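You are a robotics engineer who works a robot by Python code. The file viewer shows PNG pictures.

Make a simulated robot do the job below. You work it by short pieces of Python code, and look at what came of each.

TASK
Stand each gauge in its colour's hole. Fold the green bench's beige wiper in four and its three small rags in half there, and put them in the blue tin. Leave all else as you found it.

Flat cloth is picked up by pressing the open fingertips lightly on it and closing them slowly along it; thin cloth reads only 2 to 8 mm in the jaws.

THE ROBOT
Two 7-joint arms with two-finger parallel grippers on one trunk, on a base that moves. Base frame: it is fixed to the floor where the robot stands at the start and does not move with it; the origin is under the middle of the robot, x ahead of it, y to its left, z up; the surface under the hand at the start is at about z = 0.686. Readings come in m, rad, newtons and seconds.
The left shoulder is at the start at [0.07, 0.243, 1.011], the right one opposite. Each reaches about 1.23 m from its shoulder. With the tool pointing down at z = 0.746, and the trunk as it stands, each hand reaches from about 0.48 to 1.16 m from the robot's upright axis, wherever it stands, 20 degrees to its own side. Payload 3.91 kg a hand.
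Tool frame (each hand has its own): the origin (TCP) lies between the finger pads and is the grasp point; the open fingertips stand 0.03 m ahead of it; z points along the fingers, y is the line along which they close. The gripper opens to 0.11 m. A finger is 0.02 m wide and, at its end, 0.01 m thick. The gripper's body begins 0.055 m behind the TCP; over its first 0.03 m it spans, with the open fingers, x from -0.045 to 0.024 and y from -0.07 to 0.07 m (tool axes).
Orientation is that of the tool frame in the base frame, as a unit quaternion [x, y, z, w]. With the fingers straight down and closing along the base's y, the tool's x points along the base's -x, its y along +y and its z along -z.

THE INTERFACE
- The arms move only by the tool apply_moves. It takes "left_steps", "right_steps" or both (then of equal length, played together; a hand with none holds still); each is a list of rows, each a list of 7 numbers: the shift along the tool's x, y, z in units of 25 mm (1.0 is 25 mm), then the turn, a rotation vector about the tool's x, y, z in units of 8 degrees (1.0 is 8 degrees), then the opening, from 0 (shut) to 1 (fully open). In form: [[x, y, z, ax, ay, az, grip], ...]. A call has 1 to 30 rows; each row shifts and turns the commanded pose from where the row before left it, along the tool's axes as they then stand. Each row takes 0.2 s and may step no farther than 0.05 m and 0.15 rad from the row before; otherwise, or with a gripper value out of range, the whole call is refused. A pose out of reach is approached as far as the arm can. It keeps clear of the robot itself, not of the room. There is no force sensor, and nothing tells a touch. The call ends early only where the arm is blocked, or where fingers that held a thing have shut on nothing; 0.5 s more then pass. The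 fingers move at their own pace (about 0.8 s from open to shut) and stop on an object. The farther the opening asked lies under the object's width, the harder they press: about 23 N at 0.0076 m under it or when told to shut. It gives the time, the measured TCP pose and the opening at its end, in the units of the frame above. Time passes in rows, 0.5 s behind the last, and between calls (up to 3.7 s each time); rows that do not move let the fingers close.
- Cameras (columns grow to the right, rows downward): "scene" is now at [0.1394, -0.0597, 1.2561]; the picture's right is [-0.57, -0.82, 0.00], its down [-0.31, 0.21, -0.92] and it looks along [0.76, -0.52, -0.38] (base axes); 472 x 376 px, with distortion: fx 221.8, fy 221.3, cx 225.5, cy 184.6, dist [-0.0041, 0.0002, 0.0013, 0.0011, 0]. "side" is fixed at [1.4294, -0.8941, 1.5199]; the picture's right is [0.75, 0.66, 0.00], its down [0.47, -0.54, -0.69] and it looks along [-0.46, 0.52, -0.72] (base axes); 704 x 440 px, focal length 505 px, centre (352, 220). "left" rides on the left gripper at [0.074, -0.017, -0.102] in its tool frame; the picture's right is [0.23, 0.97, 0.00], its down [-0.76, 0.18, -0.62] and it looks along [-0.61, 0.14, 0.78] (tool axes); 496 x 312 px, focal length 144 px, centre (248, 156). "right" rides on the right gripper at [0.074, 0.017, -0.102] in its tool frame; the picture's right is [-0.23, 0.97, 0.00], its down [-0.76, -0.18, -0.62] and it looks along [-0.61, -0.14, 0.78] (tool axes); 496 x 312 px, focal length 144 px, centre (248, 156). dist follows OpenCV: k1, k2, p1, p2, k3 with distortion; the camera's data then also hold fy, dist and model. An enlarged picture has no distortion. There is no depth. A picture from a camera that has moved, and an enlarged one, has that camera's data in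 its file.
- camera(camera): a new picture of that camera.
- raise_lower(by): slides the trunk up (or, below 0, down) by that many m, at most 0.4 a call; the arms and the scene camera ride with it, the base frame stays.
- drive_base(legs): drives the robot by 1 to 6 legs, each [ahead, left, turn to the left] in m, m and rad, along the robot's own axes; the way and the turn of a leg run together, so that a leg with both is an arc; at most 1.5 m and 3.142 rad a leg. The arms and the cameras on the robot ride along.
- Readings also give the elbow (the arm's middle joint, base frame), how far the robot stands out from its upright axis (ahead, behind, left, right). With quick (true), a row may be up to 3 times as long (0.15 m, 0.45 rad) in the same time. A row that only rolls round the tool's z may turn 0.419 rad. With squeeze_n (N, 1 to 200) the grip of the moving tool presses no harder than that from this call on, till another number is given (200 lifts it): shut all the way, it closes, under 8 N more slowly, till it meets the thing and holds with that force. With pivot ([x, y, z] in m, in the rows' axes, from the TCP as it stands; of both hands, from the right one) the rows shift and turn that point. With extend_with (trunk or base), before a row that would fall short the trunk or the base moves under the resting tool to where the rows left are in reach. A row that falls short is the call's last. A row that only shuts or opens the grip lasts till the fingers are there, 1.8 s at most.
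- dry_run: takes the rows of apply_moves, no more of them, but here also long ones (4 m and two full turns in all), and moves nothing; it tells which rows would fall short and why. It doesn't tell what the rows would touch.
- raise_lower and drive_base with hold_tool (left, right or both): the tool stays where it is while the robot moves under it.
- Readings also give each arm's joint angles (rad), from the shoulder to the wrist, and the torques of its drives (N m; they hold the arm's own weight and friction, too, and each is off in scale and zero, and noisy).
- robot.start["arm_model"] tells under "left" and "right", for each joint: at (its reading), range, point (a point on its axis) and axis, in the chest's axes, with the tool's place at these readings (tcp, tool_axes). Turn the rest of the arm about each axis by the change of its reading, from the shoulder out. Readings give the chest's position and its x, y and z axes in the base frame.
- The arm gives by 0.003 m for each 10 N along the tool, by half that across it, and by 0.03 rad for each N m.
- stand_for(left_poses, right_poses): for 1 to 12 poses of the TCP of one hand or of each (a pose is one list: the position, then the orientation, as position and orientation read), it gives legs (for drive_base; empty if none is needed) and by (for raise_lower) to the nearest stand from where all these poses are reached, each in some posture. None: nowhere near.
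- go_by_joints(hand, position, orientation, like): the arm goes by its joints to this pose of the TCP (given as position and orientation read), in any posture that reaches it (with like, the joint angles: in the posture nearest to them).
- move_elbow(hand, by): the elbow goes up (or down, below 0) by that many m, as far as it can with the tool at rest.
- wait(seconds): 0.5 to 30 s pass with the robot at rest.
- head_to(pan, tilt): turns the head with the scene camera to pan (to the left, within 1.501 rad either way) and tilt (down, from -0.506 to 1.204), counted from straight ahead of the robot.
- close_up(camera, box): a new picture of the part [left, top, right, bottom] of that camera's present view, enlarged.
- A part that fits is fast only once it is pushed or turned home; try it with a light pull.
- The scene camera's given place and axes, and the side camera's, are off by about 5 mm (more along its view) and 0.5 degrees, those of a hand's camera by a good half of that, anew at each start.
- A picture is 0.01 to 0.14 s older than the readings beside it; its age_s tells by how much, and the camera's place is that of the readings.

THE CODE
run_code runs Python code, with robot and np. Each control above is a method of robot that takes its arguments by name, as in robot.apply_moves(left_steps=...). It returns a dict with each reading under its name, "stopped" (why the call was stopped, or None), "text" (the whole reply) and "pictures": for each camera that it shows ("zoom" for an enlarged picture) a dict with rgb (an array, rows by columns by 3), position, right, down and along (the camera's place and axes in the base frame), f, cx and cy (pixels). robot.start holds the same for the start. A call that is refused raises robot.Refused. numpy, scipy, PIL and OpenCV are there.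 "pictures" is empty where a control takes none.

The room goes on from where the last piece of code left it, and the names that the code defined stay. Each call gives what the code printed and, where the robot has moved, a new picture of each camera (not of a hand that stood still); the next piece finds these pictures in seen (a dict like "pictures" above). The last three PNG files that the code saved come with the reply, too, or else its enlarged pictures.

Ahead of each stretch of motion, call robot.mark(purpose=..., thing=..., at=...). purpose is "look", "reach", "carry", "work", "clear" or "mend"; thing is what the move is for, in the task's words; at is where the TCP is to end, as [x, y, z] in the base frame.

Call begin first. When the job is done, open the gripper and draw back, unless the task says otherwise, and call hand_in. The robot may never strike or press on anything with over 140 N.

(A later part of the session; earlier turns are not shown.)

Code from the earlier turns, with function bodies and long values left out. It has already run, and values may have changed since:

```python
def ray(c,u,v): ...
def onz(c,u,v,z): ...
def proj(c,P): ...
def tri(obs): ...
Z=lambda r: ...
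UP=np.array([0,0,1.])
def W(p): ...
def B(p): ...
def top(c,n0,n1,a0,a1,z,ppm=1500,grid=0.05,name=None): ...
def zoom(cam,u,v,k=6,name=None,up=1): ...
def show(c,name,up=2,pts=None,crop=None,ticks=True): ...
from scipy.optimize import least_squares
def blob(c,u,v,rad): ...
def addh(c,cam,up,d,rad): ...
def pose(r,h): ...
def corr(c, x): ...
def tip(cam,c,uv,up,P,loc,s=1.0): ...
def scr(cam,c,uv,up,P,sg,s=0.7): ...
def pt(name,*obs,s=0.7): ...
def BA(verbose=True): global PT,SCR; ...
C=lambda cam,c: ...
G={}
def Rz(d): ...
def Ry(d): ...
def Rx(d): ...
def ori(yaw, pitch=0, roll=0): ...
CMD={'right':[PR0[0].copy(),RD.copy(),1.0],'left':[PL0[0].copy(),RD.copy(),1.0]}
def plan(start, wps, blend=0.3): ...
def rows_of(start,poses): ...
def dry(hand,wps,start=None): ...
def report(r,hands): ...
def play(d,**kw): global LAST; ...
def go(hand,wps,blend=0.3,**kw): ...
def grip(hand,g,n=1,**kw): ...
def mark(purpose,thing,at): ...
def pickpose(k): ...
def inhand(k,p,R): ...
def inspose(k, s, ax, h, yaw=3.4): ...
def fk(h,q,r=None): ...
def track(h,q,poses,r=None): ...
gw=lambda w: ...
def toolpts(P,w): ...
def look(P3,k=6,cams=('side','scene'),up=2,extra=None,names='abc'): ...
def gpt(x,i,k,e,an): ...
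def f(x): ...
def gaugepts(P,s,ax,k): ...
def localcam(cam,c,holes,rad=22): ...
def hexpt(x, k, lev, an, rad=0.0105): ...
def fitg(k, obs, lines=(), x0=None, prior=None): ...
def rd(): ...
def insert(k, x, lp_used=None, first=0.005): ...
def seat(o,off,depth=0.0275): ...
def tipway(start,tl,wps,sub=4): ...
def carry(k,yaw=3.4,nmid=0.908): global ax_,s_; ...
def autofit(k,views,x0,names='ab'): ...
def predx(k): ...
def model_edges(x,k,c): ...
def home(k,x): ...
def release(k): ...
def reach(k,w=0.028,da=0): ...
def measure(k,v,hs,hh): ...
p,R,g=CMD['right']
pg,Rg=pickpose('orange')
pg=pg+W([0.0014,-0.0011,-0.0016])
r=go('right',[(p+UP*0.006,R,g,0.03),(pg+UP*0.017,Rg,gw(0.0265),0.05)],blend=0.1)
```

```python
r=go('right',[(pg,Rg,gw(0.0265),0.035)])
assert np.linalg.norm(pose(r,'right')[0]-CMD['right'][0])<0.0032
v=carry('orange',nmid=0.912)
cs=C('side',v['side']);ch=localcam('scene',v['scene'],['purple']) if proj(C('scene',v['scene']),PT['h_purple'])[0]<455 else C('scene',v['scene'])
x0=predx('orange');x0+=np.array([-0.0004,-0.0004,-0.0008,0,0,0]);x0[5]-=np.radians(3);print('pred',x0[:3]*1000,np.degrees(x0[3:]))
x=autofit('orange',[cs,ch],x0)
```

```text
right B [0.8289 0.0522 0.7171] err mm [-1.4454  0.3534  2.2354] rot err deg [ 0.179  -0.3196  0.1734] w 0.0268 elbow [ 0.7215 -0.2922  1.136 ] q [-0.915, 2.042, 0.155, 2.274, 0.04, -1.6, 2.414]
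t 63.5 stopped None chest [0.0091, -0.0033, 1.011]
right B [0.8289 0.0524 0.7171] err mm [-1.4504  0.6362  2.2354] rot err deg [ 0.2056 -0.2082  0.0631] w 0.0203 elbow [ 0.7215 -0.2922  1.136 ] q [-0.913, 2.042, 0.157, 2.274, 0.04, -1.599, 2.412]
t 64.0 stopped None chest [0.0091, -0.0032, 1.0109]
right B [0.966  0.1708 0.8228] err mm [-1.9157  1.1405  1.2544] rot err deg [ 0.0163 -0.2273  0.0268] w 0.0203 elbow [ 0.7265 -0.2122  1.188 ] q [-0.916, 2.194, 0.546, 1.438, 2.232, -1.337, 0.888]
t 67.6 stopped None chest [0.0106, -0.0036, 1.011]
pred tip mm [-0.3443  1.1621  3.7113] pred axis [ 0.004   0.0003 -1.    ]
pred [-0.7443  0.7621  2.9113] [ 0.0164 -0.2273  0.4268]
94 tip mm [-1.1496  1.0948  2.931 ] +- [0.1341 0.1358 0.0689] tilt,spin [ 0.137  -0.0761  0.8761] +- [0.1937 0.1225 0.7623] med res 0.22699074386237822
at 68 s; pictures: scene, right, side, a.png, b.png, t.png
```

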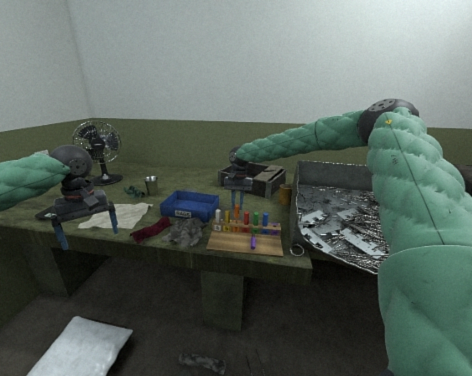

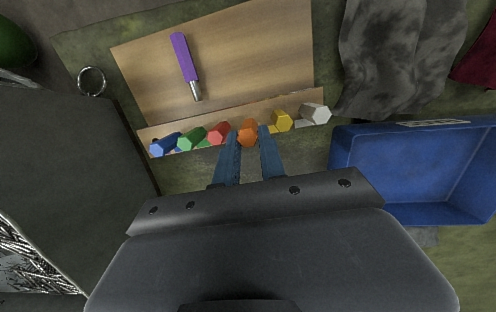

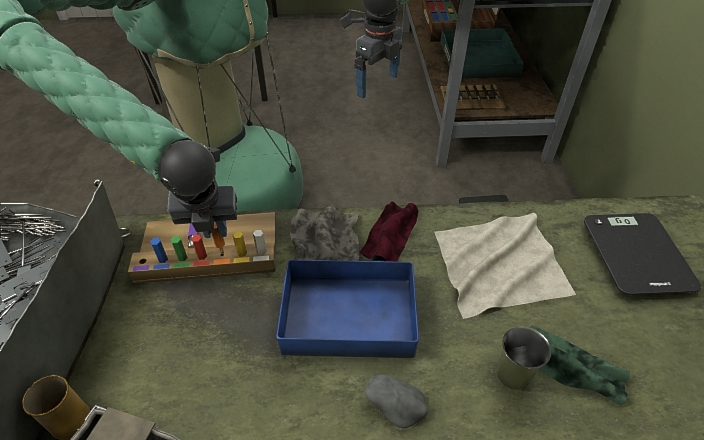

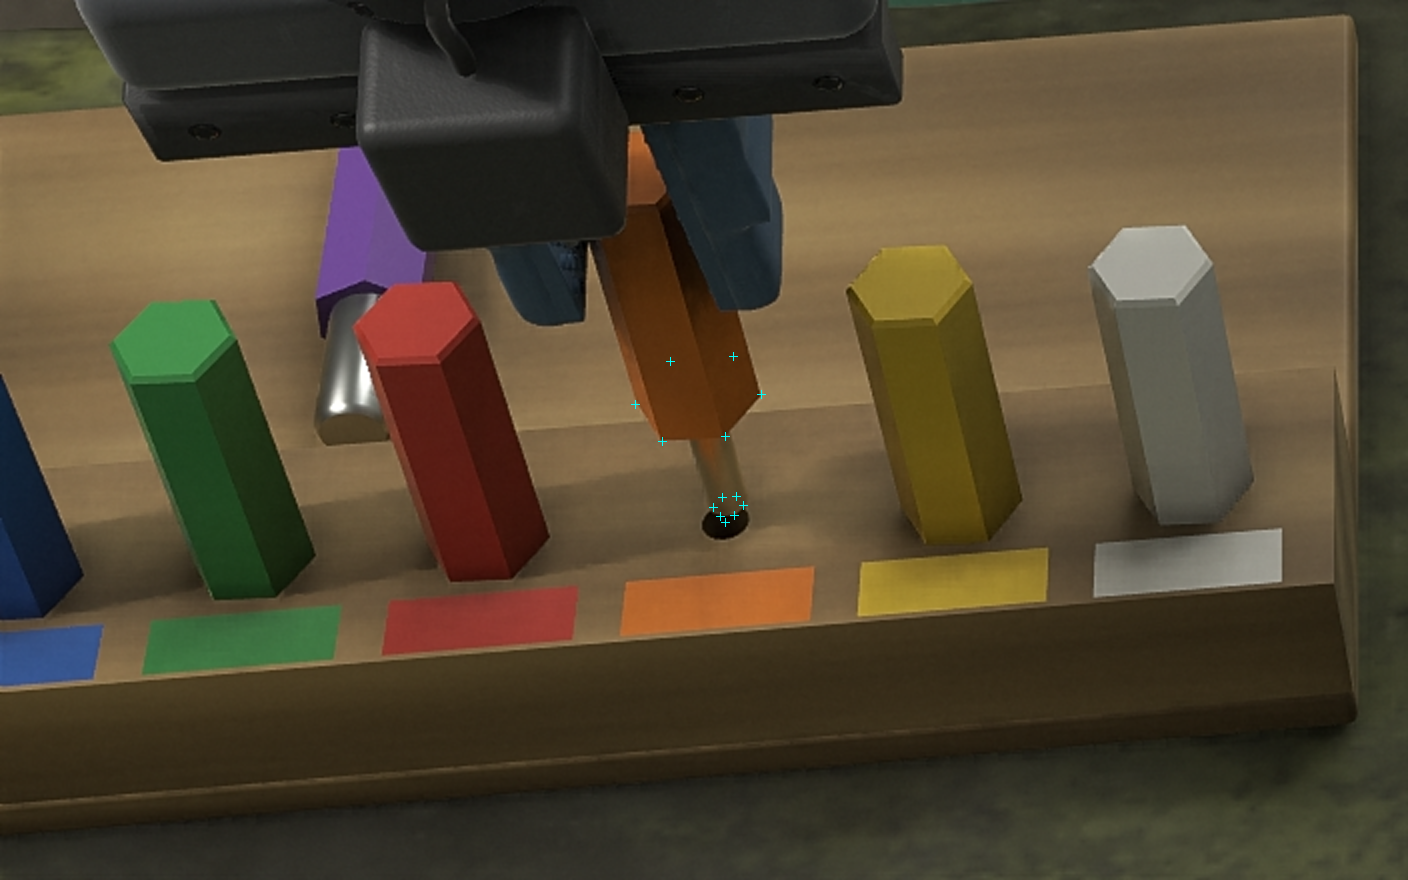

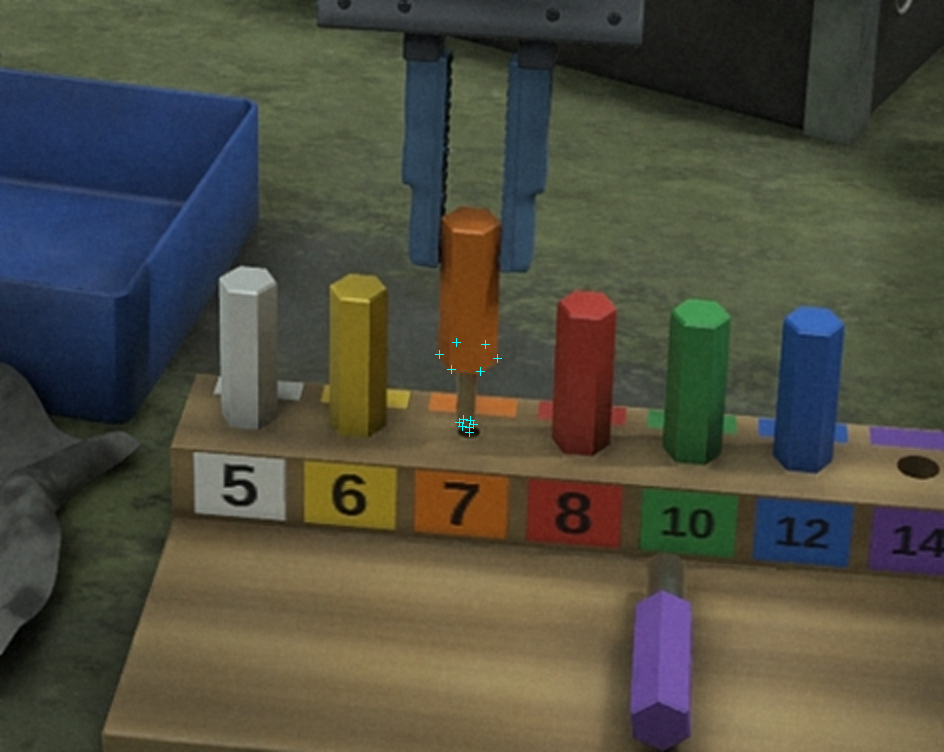

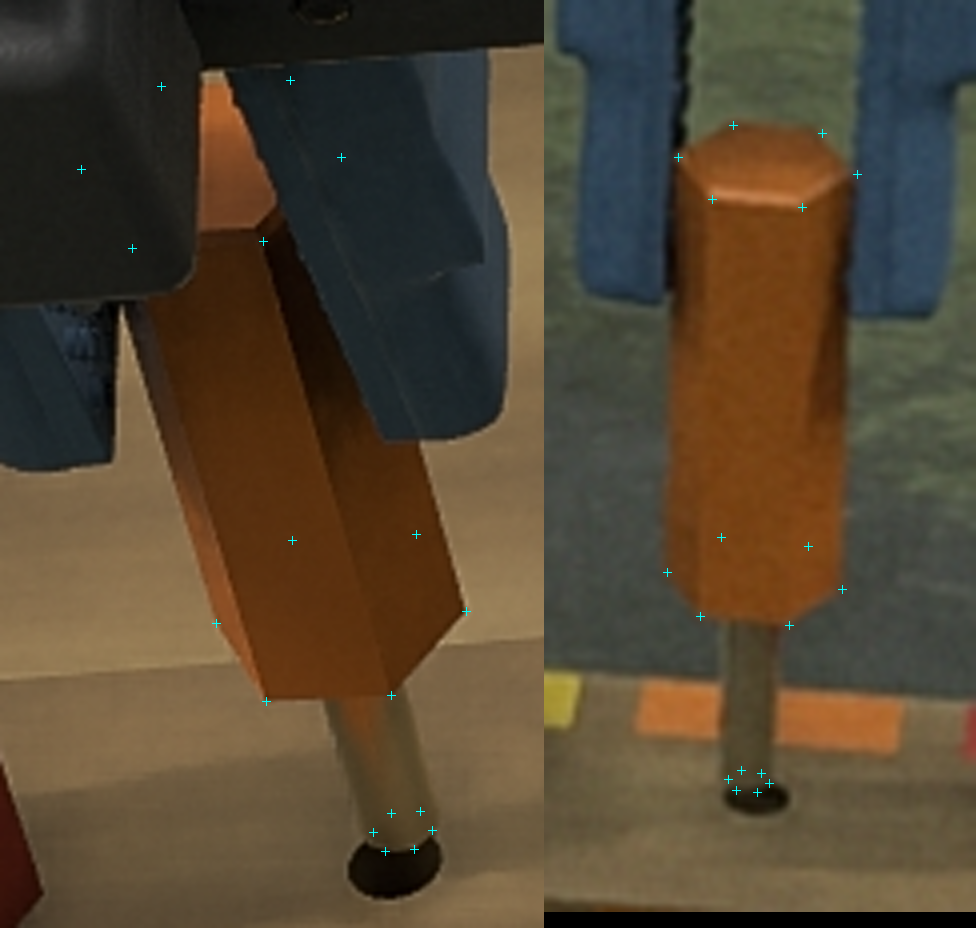

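```python
hp=v['scene']
base=robot.camera(camera='right')['pictures']['right'];gp=zoom('right',188,68,k=3.2,name='c.png',up=2)
x[0]+=0.00025;x[1]+=0.0001
home('orange',x);release('orange')
v=look(W([0.87,0.09,0.712]),cams=('side','scene'))
```

```text
right B [0.9666 0.1694 0.7926] err mm [-2.3127  0.7733  1.6974] rot err deg [ 0.1122 -0.2805  0.027 ] w 0.0203 elbow [ 0.7313 -0.2072  1.1771] q [-0.956, 2.194, 0.545, 1.436, 2.227, -1.297, 0.881]
t 69.3 stopped None chest [0.0107, -0.0036, 1.011]
tip now [ -0.3093  -0.2093 -27.269 ] [44.59, 18.47, 15.19, -6.67, 0.25, -0.15, -0.09]
right B [0.9668 0.1697 0.7929] err mm [-2.0349  1.0611  1.9974] rot err deg [ 0.168  -0.1297  0.0185] w 0.0263 elbow [ 0.7313 -0.2072  1.176 ] q [-0.958, 2.194, 0.545, 1.435, 2.229, -1.299, 0.88]
t 69.9 stopped None chest [0.0105, -0.0034, 1.011]
right B [0.9673 0.1699 0.8269] err mm [-1.5437  1.2818  1.9974] rot err deg [ 0.168  -0.1297  0.0185] w 0.0263 elbow [ 0.7272 -0.2129  1.189 ] q [-0.913, 2.194, 0.546, 1.435, 2.236, -1.342, 0.885]
t 70.8 stopped None chest [0.0103, -0.0033, 1.011]
at 71 s; pictures: scene, right, side, c.png, a.png, b.png
```

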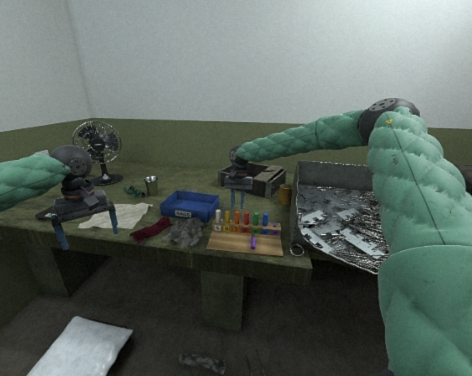

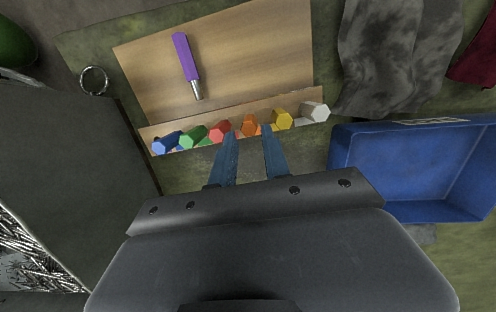

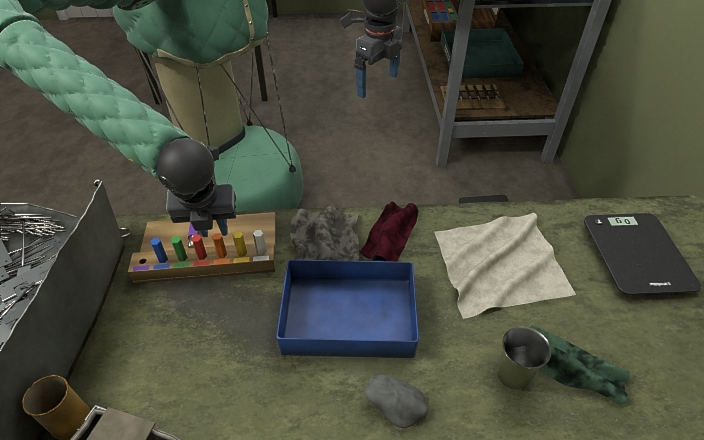

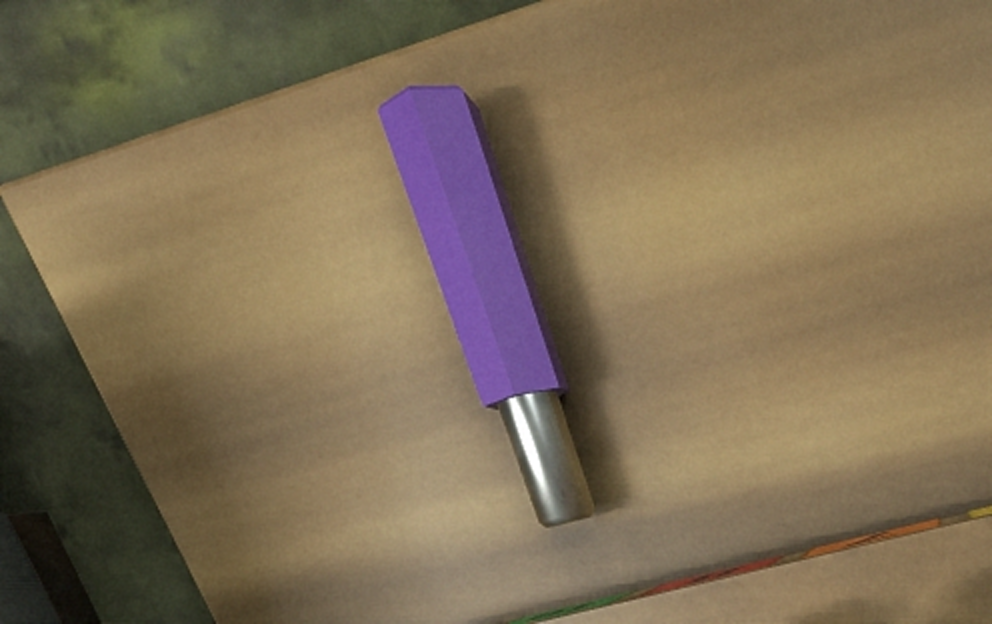

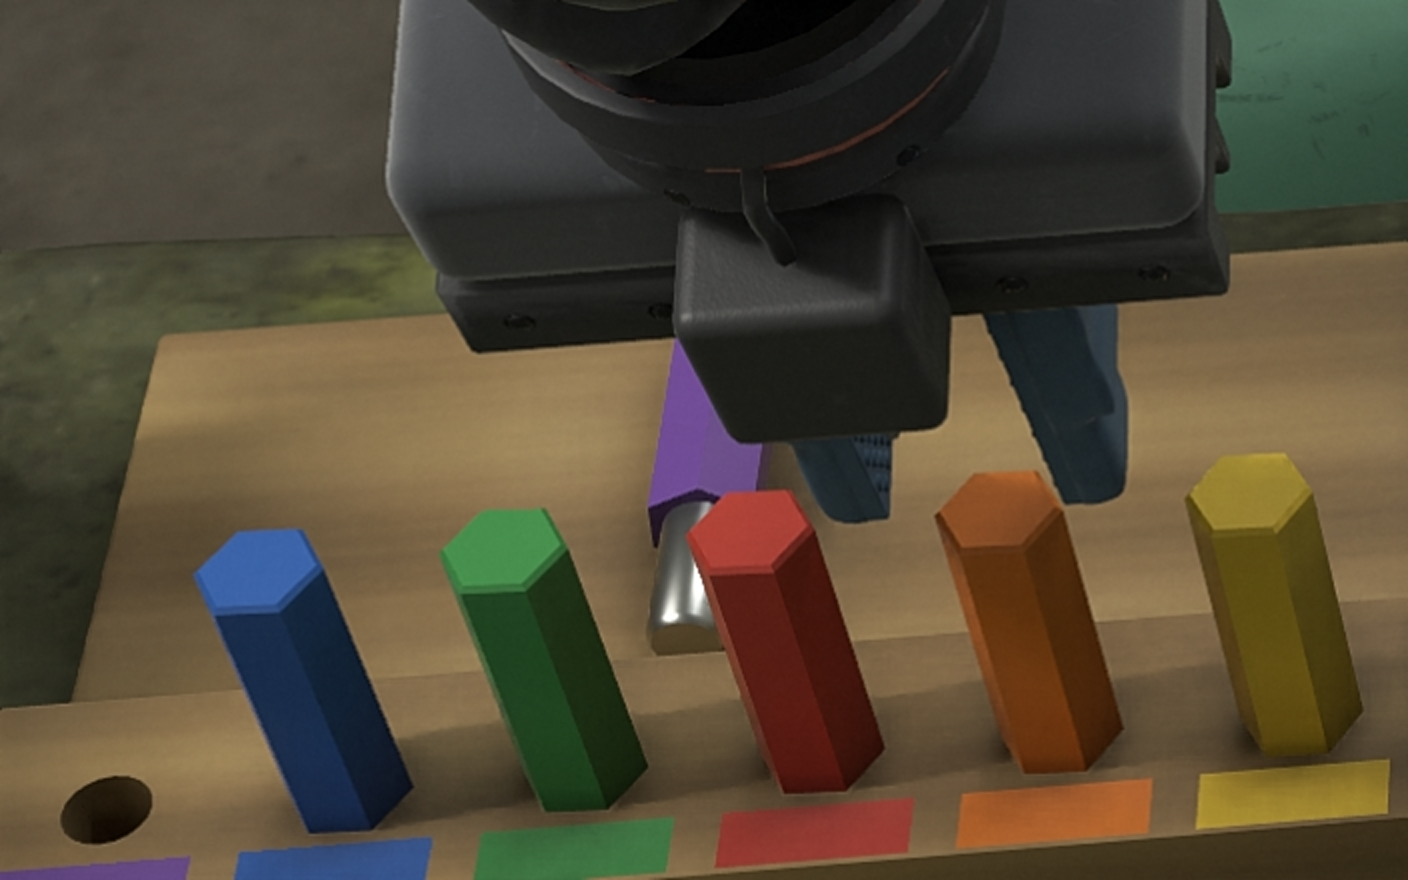

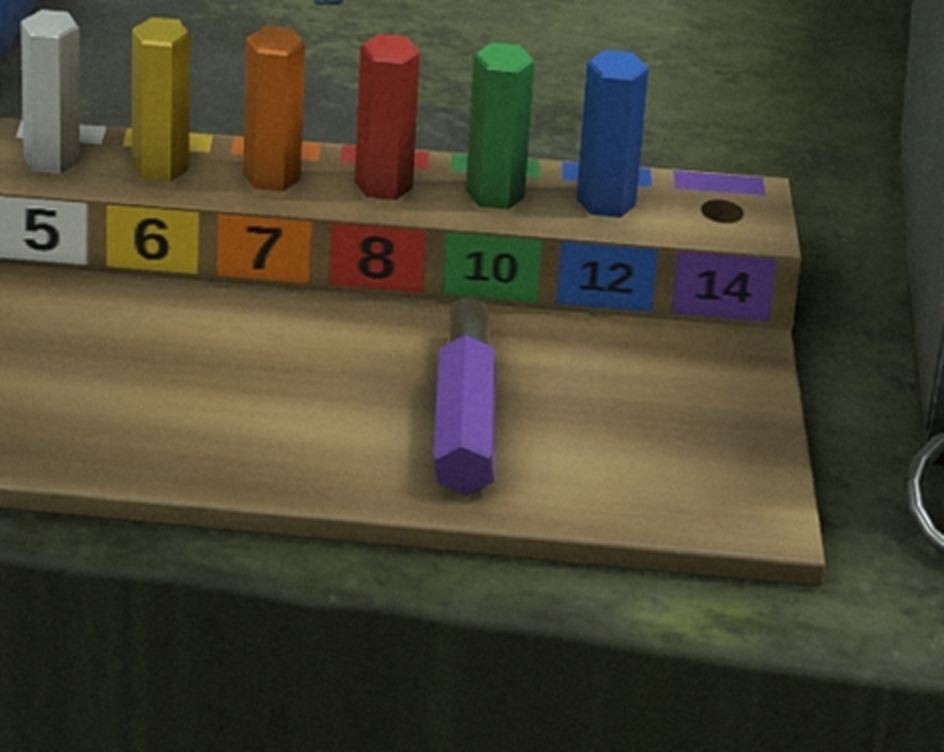

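```python
cs=C('side',v['side']);ch=localcam('scene',v['scene'],['purple'])
ob=[(cs,(697,488),0,90),(cs,(649,511),0,150),(ch,(467,335),0,90),(ch,(462,445),1,90),(ch,(433,459),1,30),(ch,(493,457),1,150),(ch,(495,346),0,150),(ch,(438,349),0,30)]
def f(y):
    d=np.array([np.cos(y[3]),np.sin(y[3]),0]);l=np.array([-d[1],d[0],0])
    return np.concatenate([proj(c,W(y[:3]-e*0.056*d+0.0105*(np.cos(np.radians(an)+y[4])*l+np.sin(np.radians(an)+y[4])*UP)))-np.array(uv)/2 for c,uv,e,an in ob])
s=least_squares(f,[0.888,0.092,0.707,0.06,-0.1],x_scale=0.001);print(s.x[:3],np.degrees(s.x[3:]),np.abs(s.fun).max())
G['purple']=(s.x[:3].copy(),s.x[3])
r=reach('purple',da=-0.0011)
assert np.linalg.norm(pose(r,'right')[0]-CMD['right'][0])<0.0035
v=carry('purple',yaw=28)
```

```text
scene shift px [-0.3238  0.0521] res 0.0
[0.8869 0.0921 0.7055] [ 3.5002 -6.4604] 1.452865734986574
right B [0.821  0.0878 0.7166] err mm [-1.9156  0.5302  1.8354] rot err deg [-0.0702  0.1501 -0.0778] w 0.0263 elbow [ 0.7331 -0.2284  1.159 ] q [-0.963, 2.168, 0.187, 2.264, 0.119, -1.613, 2.492]
t 74.2 stopped None chest [0.0096, -0.003, 1.0113]
right B [0.821  0.0879 0.7168] err mm [-1.9875  0.5996  2.0354] rot err deg [-0.0029  0.0041 -0.0855] w 0.0203 elbow [ 0.7331 -0.2284  1.158 ] q [-0.963, 2.166, 0.188, 2.264, 0.115, -1.614, 2.492]
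t 74.7 stopped None chest [0.0095, -0.0029, 1.0112]
right B [0.9739 0.0155 0.8231] err mm [-2.1535  0.7692  1.3269] rot err deg [ 0.002  -0.1301 -0.2139] w 0.0203 elbow [ 0.685  -0.2681  1.253 ] q [-0.607, 2.199, 0.068, 1.541, 2.271, -1.274, 0.302]
t 78.6 stopped None chest [0.01, -0.004, 1.0112]
pred tip mm [-0.7595  0.8092  3.8044] pred axis [ 0.0023  0.     -1.    ]
at 79 s; pictures: scene, right, side, a.png, b.png
```

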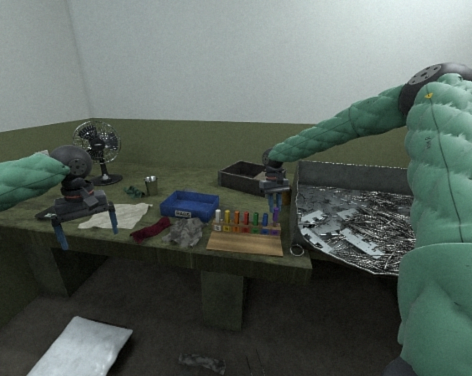

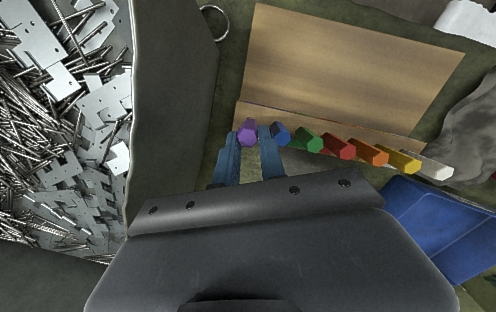

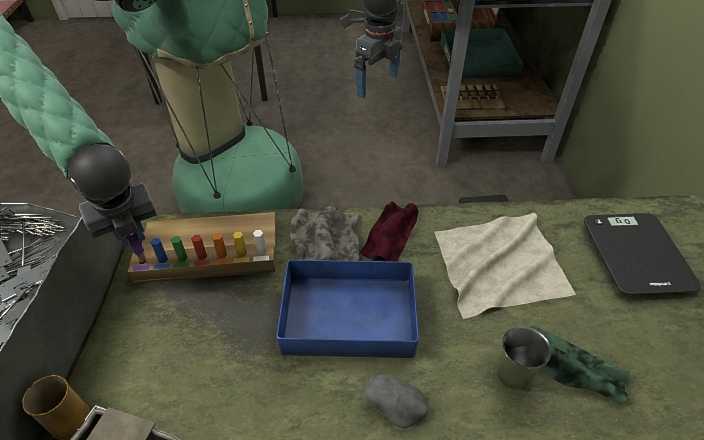

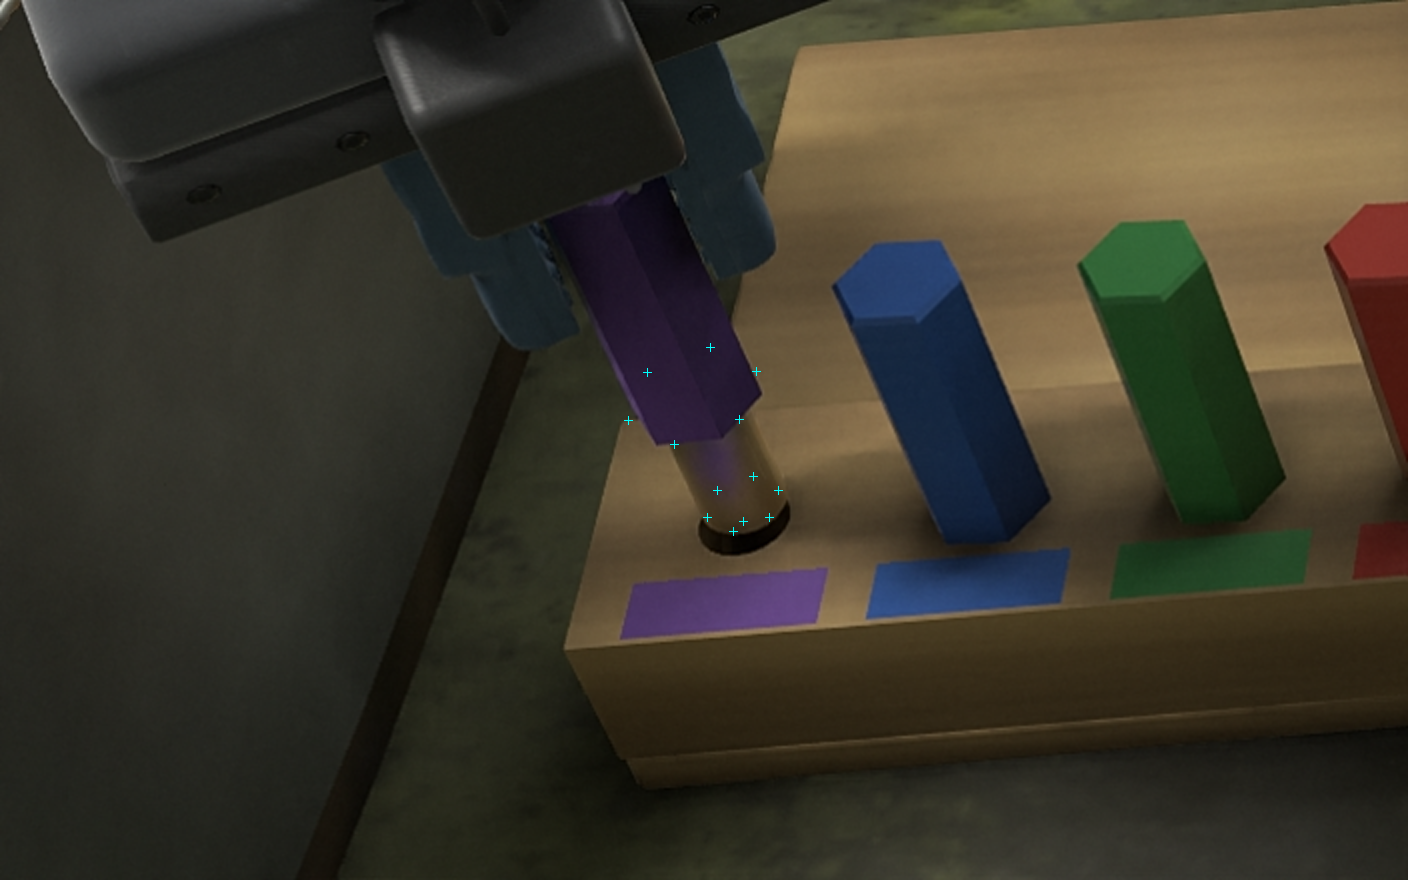

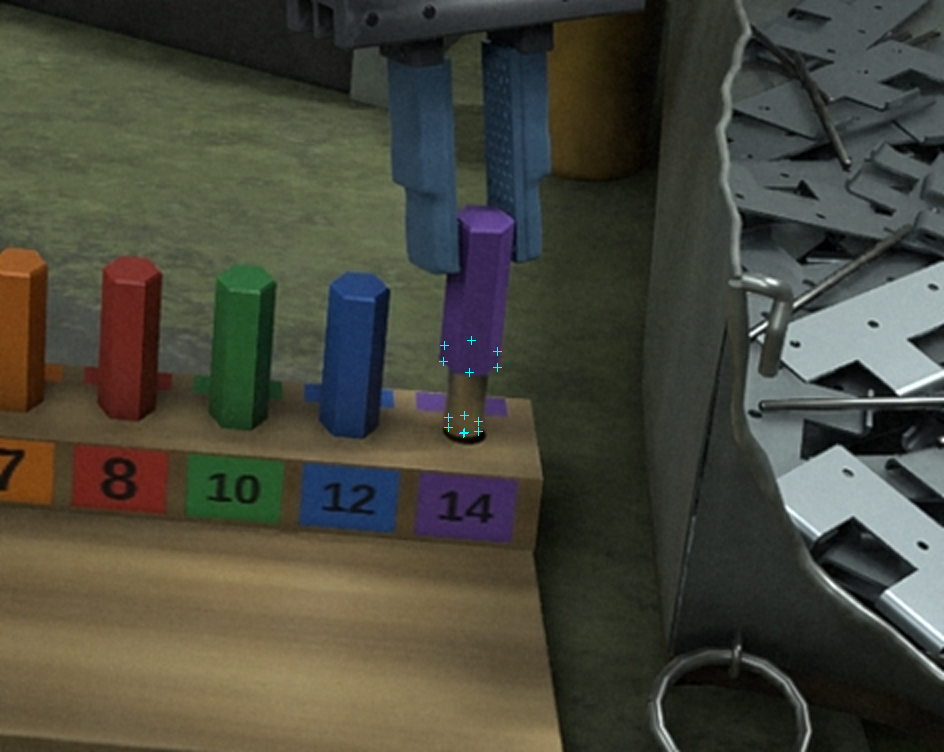

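```python
cs=C('side',v['side']);ch=C('scene',v['scene'])
x0=predx('purple');x0+=np.array([0,-0.0003,-0.0005,0,0,0]);x0[5]=np.radians(3);print('pred',x0[:3]*1000,np.degrees(x0[3:]))
x=autofit('purple',[cs,ch],x0)
```

```text
pred [-0.7595  0.5092  3.3044] [ 0.0017 -0.1301  3.    ]
87 tip mm [-1.2396  0.9668  2.2358] +- [0.1145 0.0885 0.0579] tilt,spin [-0.161   0.2273  6.0873] +- [0.1204 0.1161 0.5723] med res 0.14641777093439498
at 79 s; pictures: t.png
```

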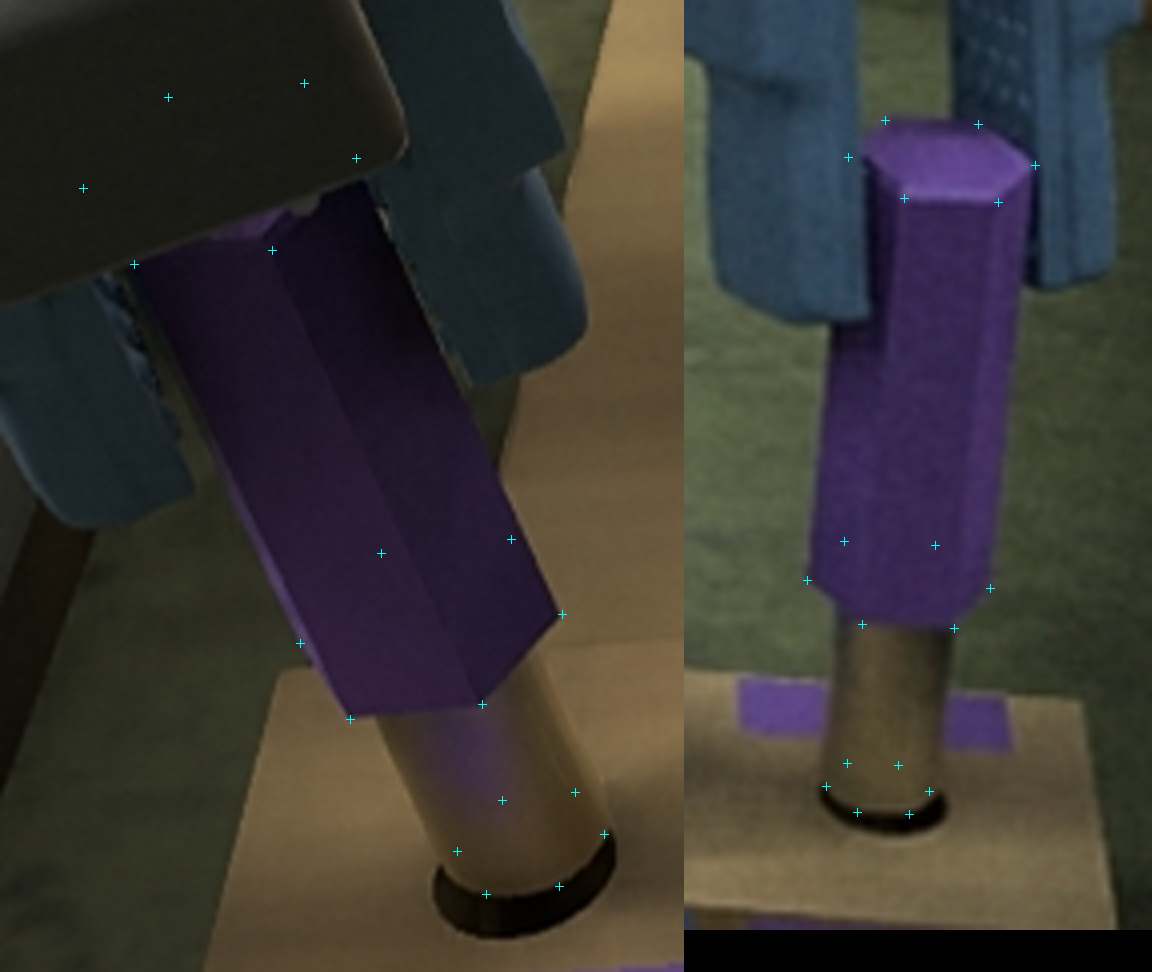

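```python
x[0]+=0.0002;x[1]+=0.0001
home('purple',x);release('purple')
v=look(W([0.96,0.125,0.75]),k=4.5,cams=('side','scene'))
```

```text
right B [0.9751 0.0141 0.7934] err mm [-1.7716  0.63    1.525 ] rot err deg [-0.1104  0.0292 -0.214 ] w 0.0203 elbow [ 0.6927 -0.2602  1.242 ] q [-0.654, 2.197, 0.072, 1.536, 2.269, -1.23, 0.297]
t 80.3 stopped None chest [0.01, -0.004, 1.0111]
tip now [  0.1163  -0.3274 -27.4642] [37.66, 28.29, 12.37, -7.98, 0.0, -0.35, 0.03]
right B [0.9747 0.0142 0.7937] err mm [-2.1263  0.6945  1.825 ] rot err deg [-0.1104  0.0292 -0.214 ] w 0.0263 elbow [ 0.6927 -0.2602  1.242 ] q [-0.656, 2.196, 0.072, 1.536, 2.271, -1.232, 0.297]
t 81.2 stopped None chest [0.0098, -0.0038, 1.0111]
right B [0.9747 0.0146 0.8277] err mm [-2.1337  1.1187  1.825 ] rot err deg [-0.042  -0.0616 -0.2163] w 0.0263 elbow [ 0.6836 -0.2667  1.256 ] q [-0.6, 2.204, 0.059, 1.538, 2.281, -1.276, 0.293]
t 82.1 stopped None chest [0.0096, -0.0035, 1.0104]
at 82 s; pictures: scene, right, side, a.png, b.png
```

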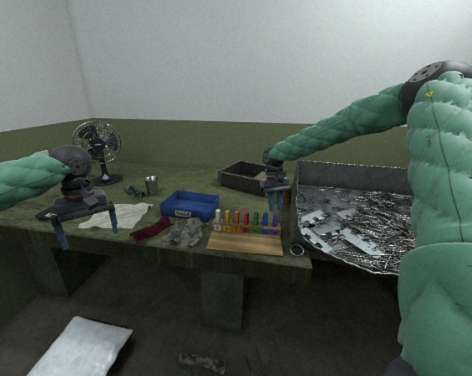

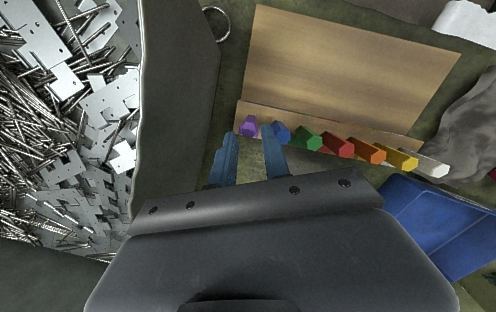

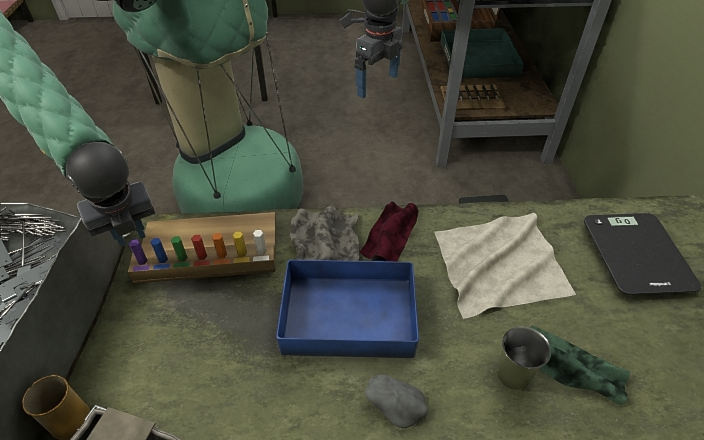

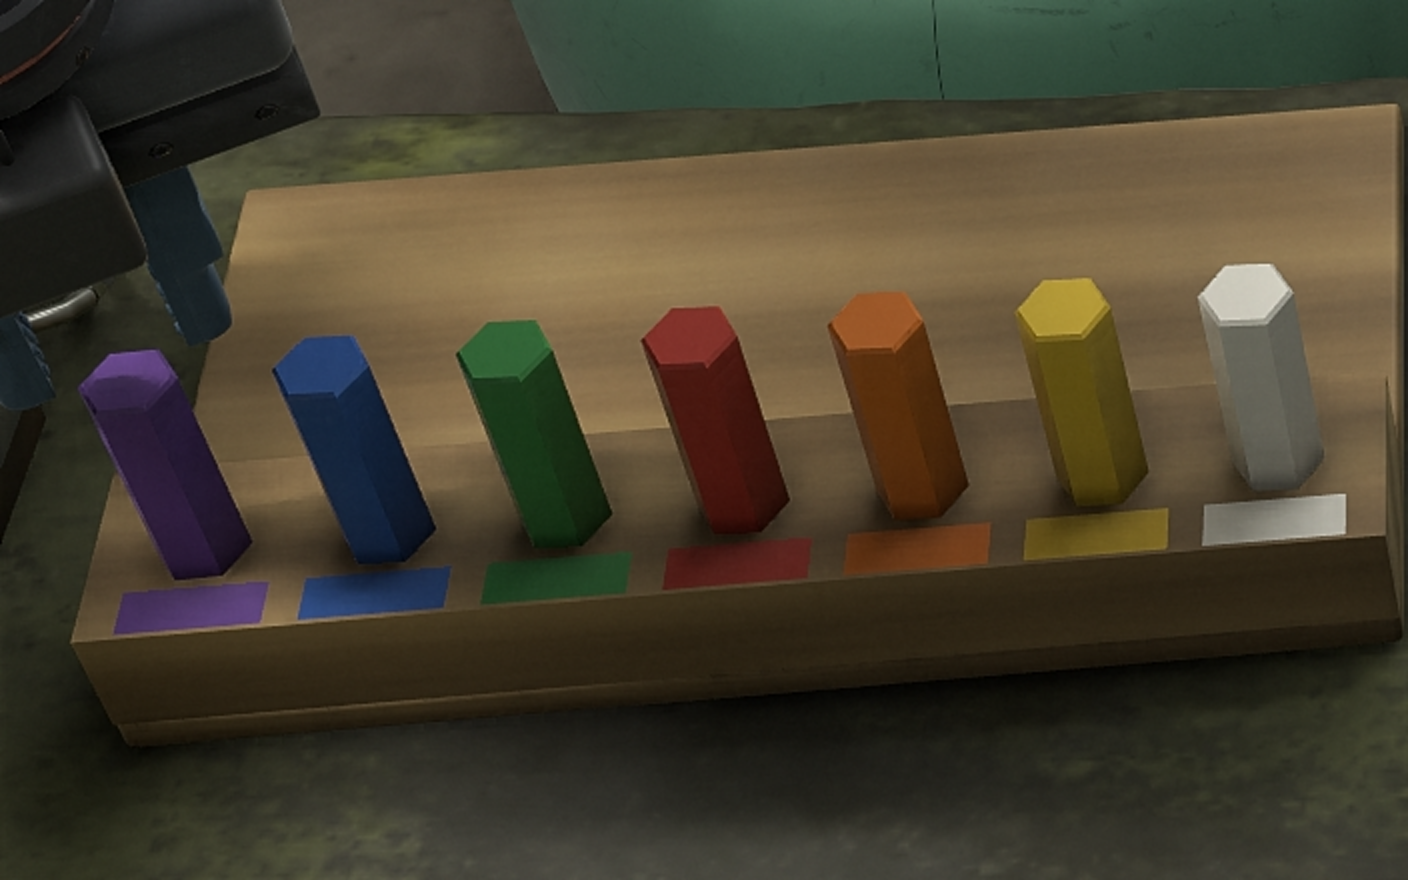

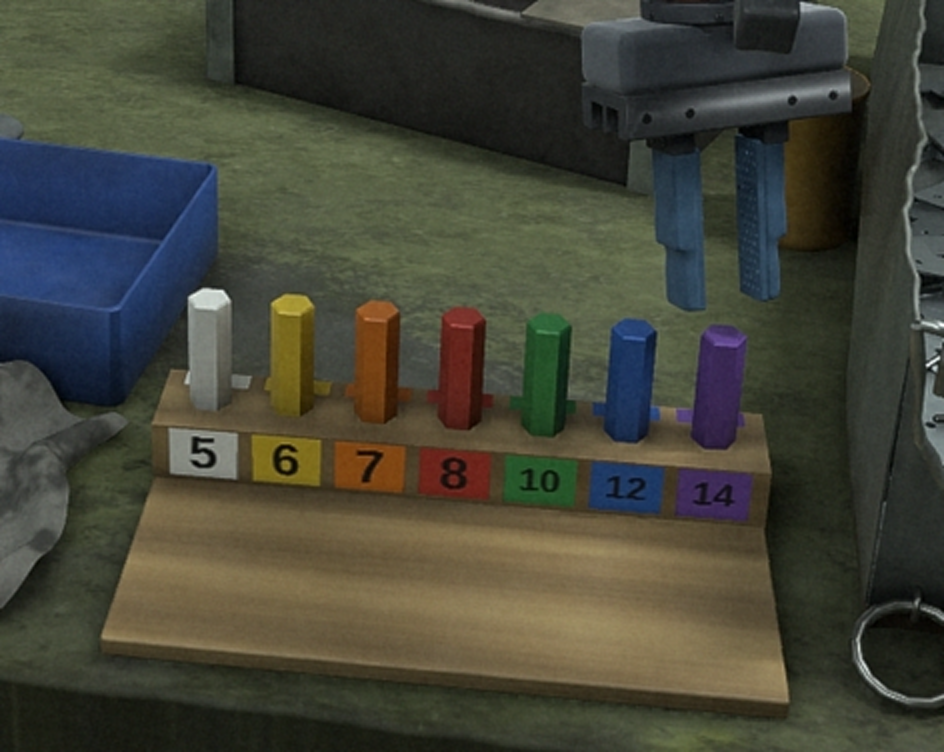

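```python
sGr=zoom('side',326,234,k=6,name='a.png',up=2)
sRd=zoom('side',390,234,k=6,name='b.png',up=2)
hGr=zoom('scene',170,232,k=5.5,name='c.png',up=3)
```

```text
at 82 s; pictures: a.png, b.png, c.png
```

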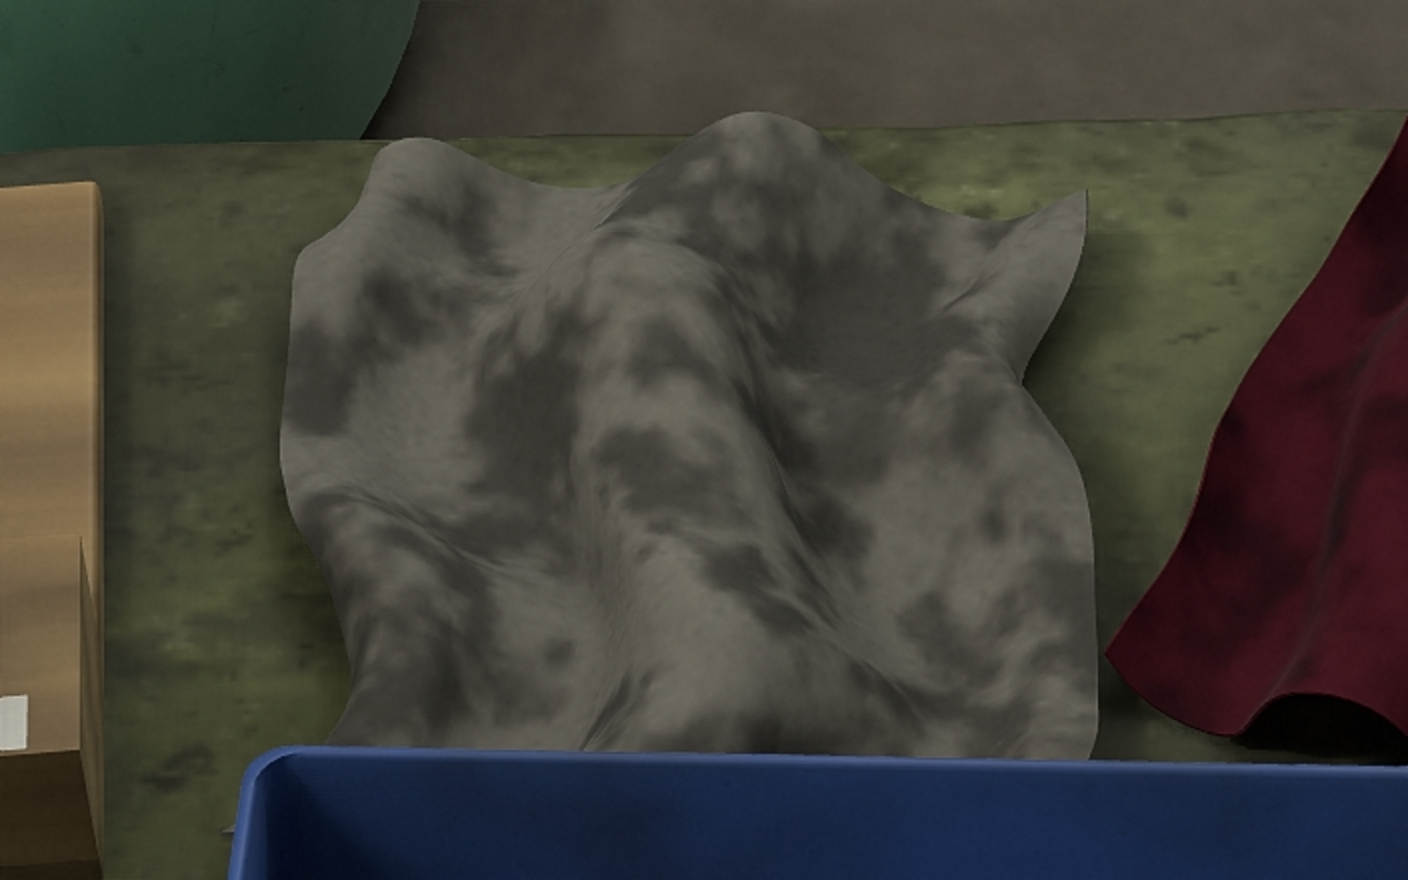

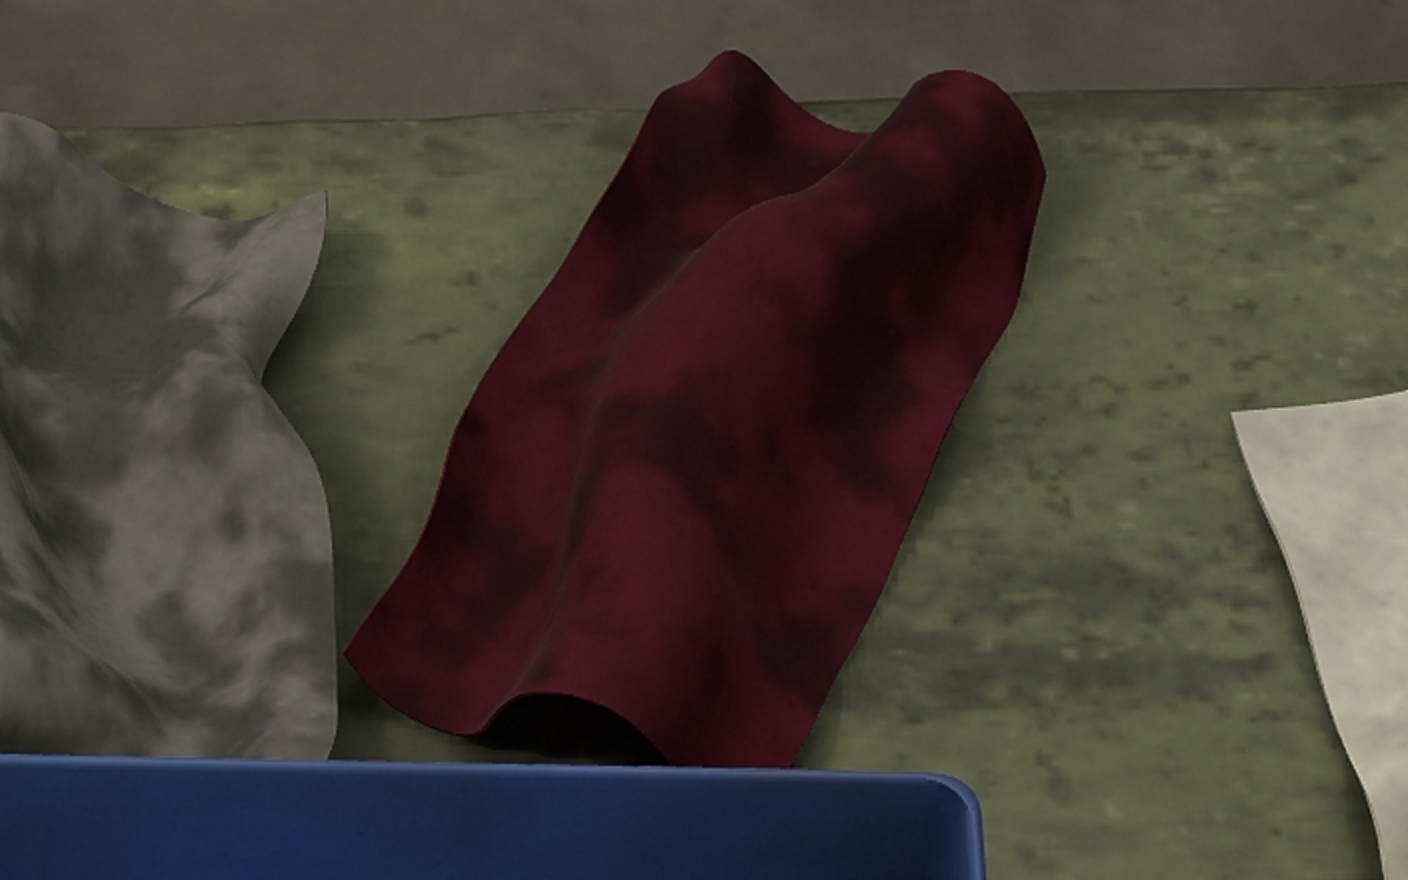

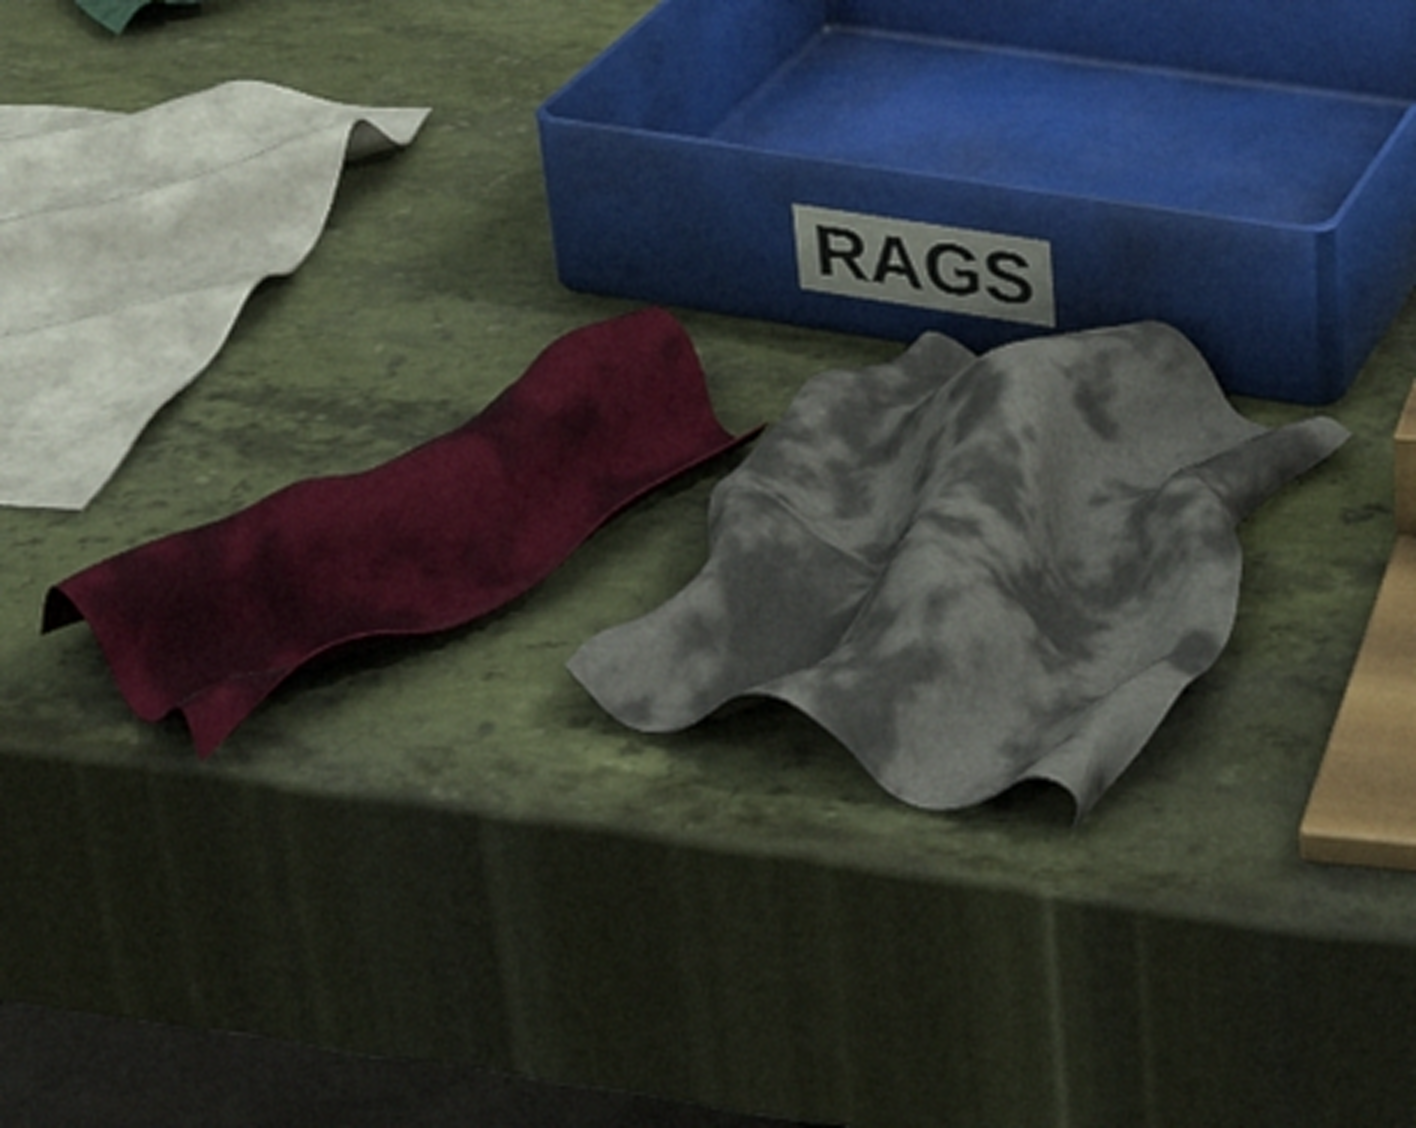

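```python
hGn=zoom('scene',135,196,k=6,name='a.png',up=3)
lf=zoom('left',330,90,k=1.7,name='b.png',up=2)
l0=robot.camera(camera='left')['pictures']['left']
top(l0,-0.4,1.0,-0.2,1.4,0.0,ppm=600,grid=0.1,name='c.png');
```

```text
at 82 s; pictures: a.png, b.png, c.png
```

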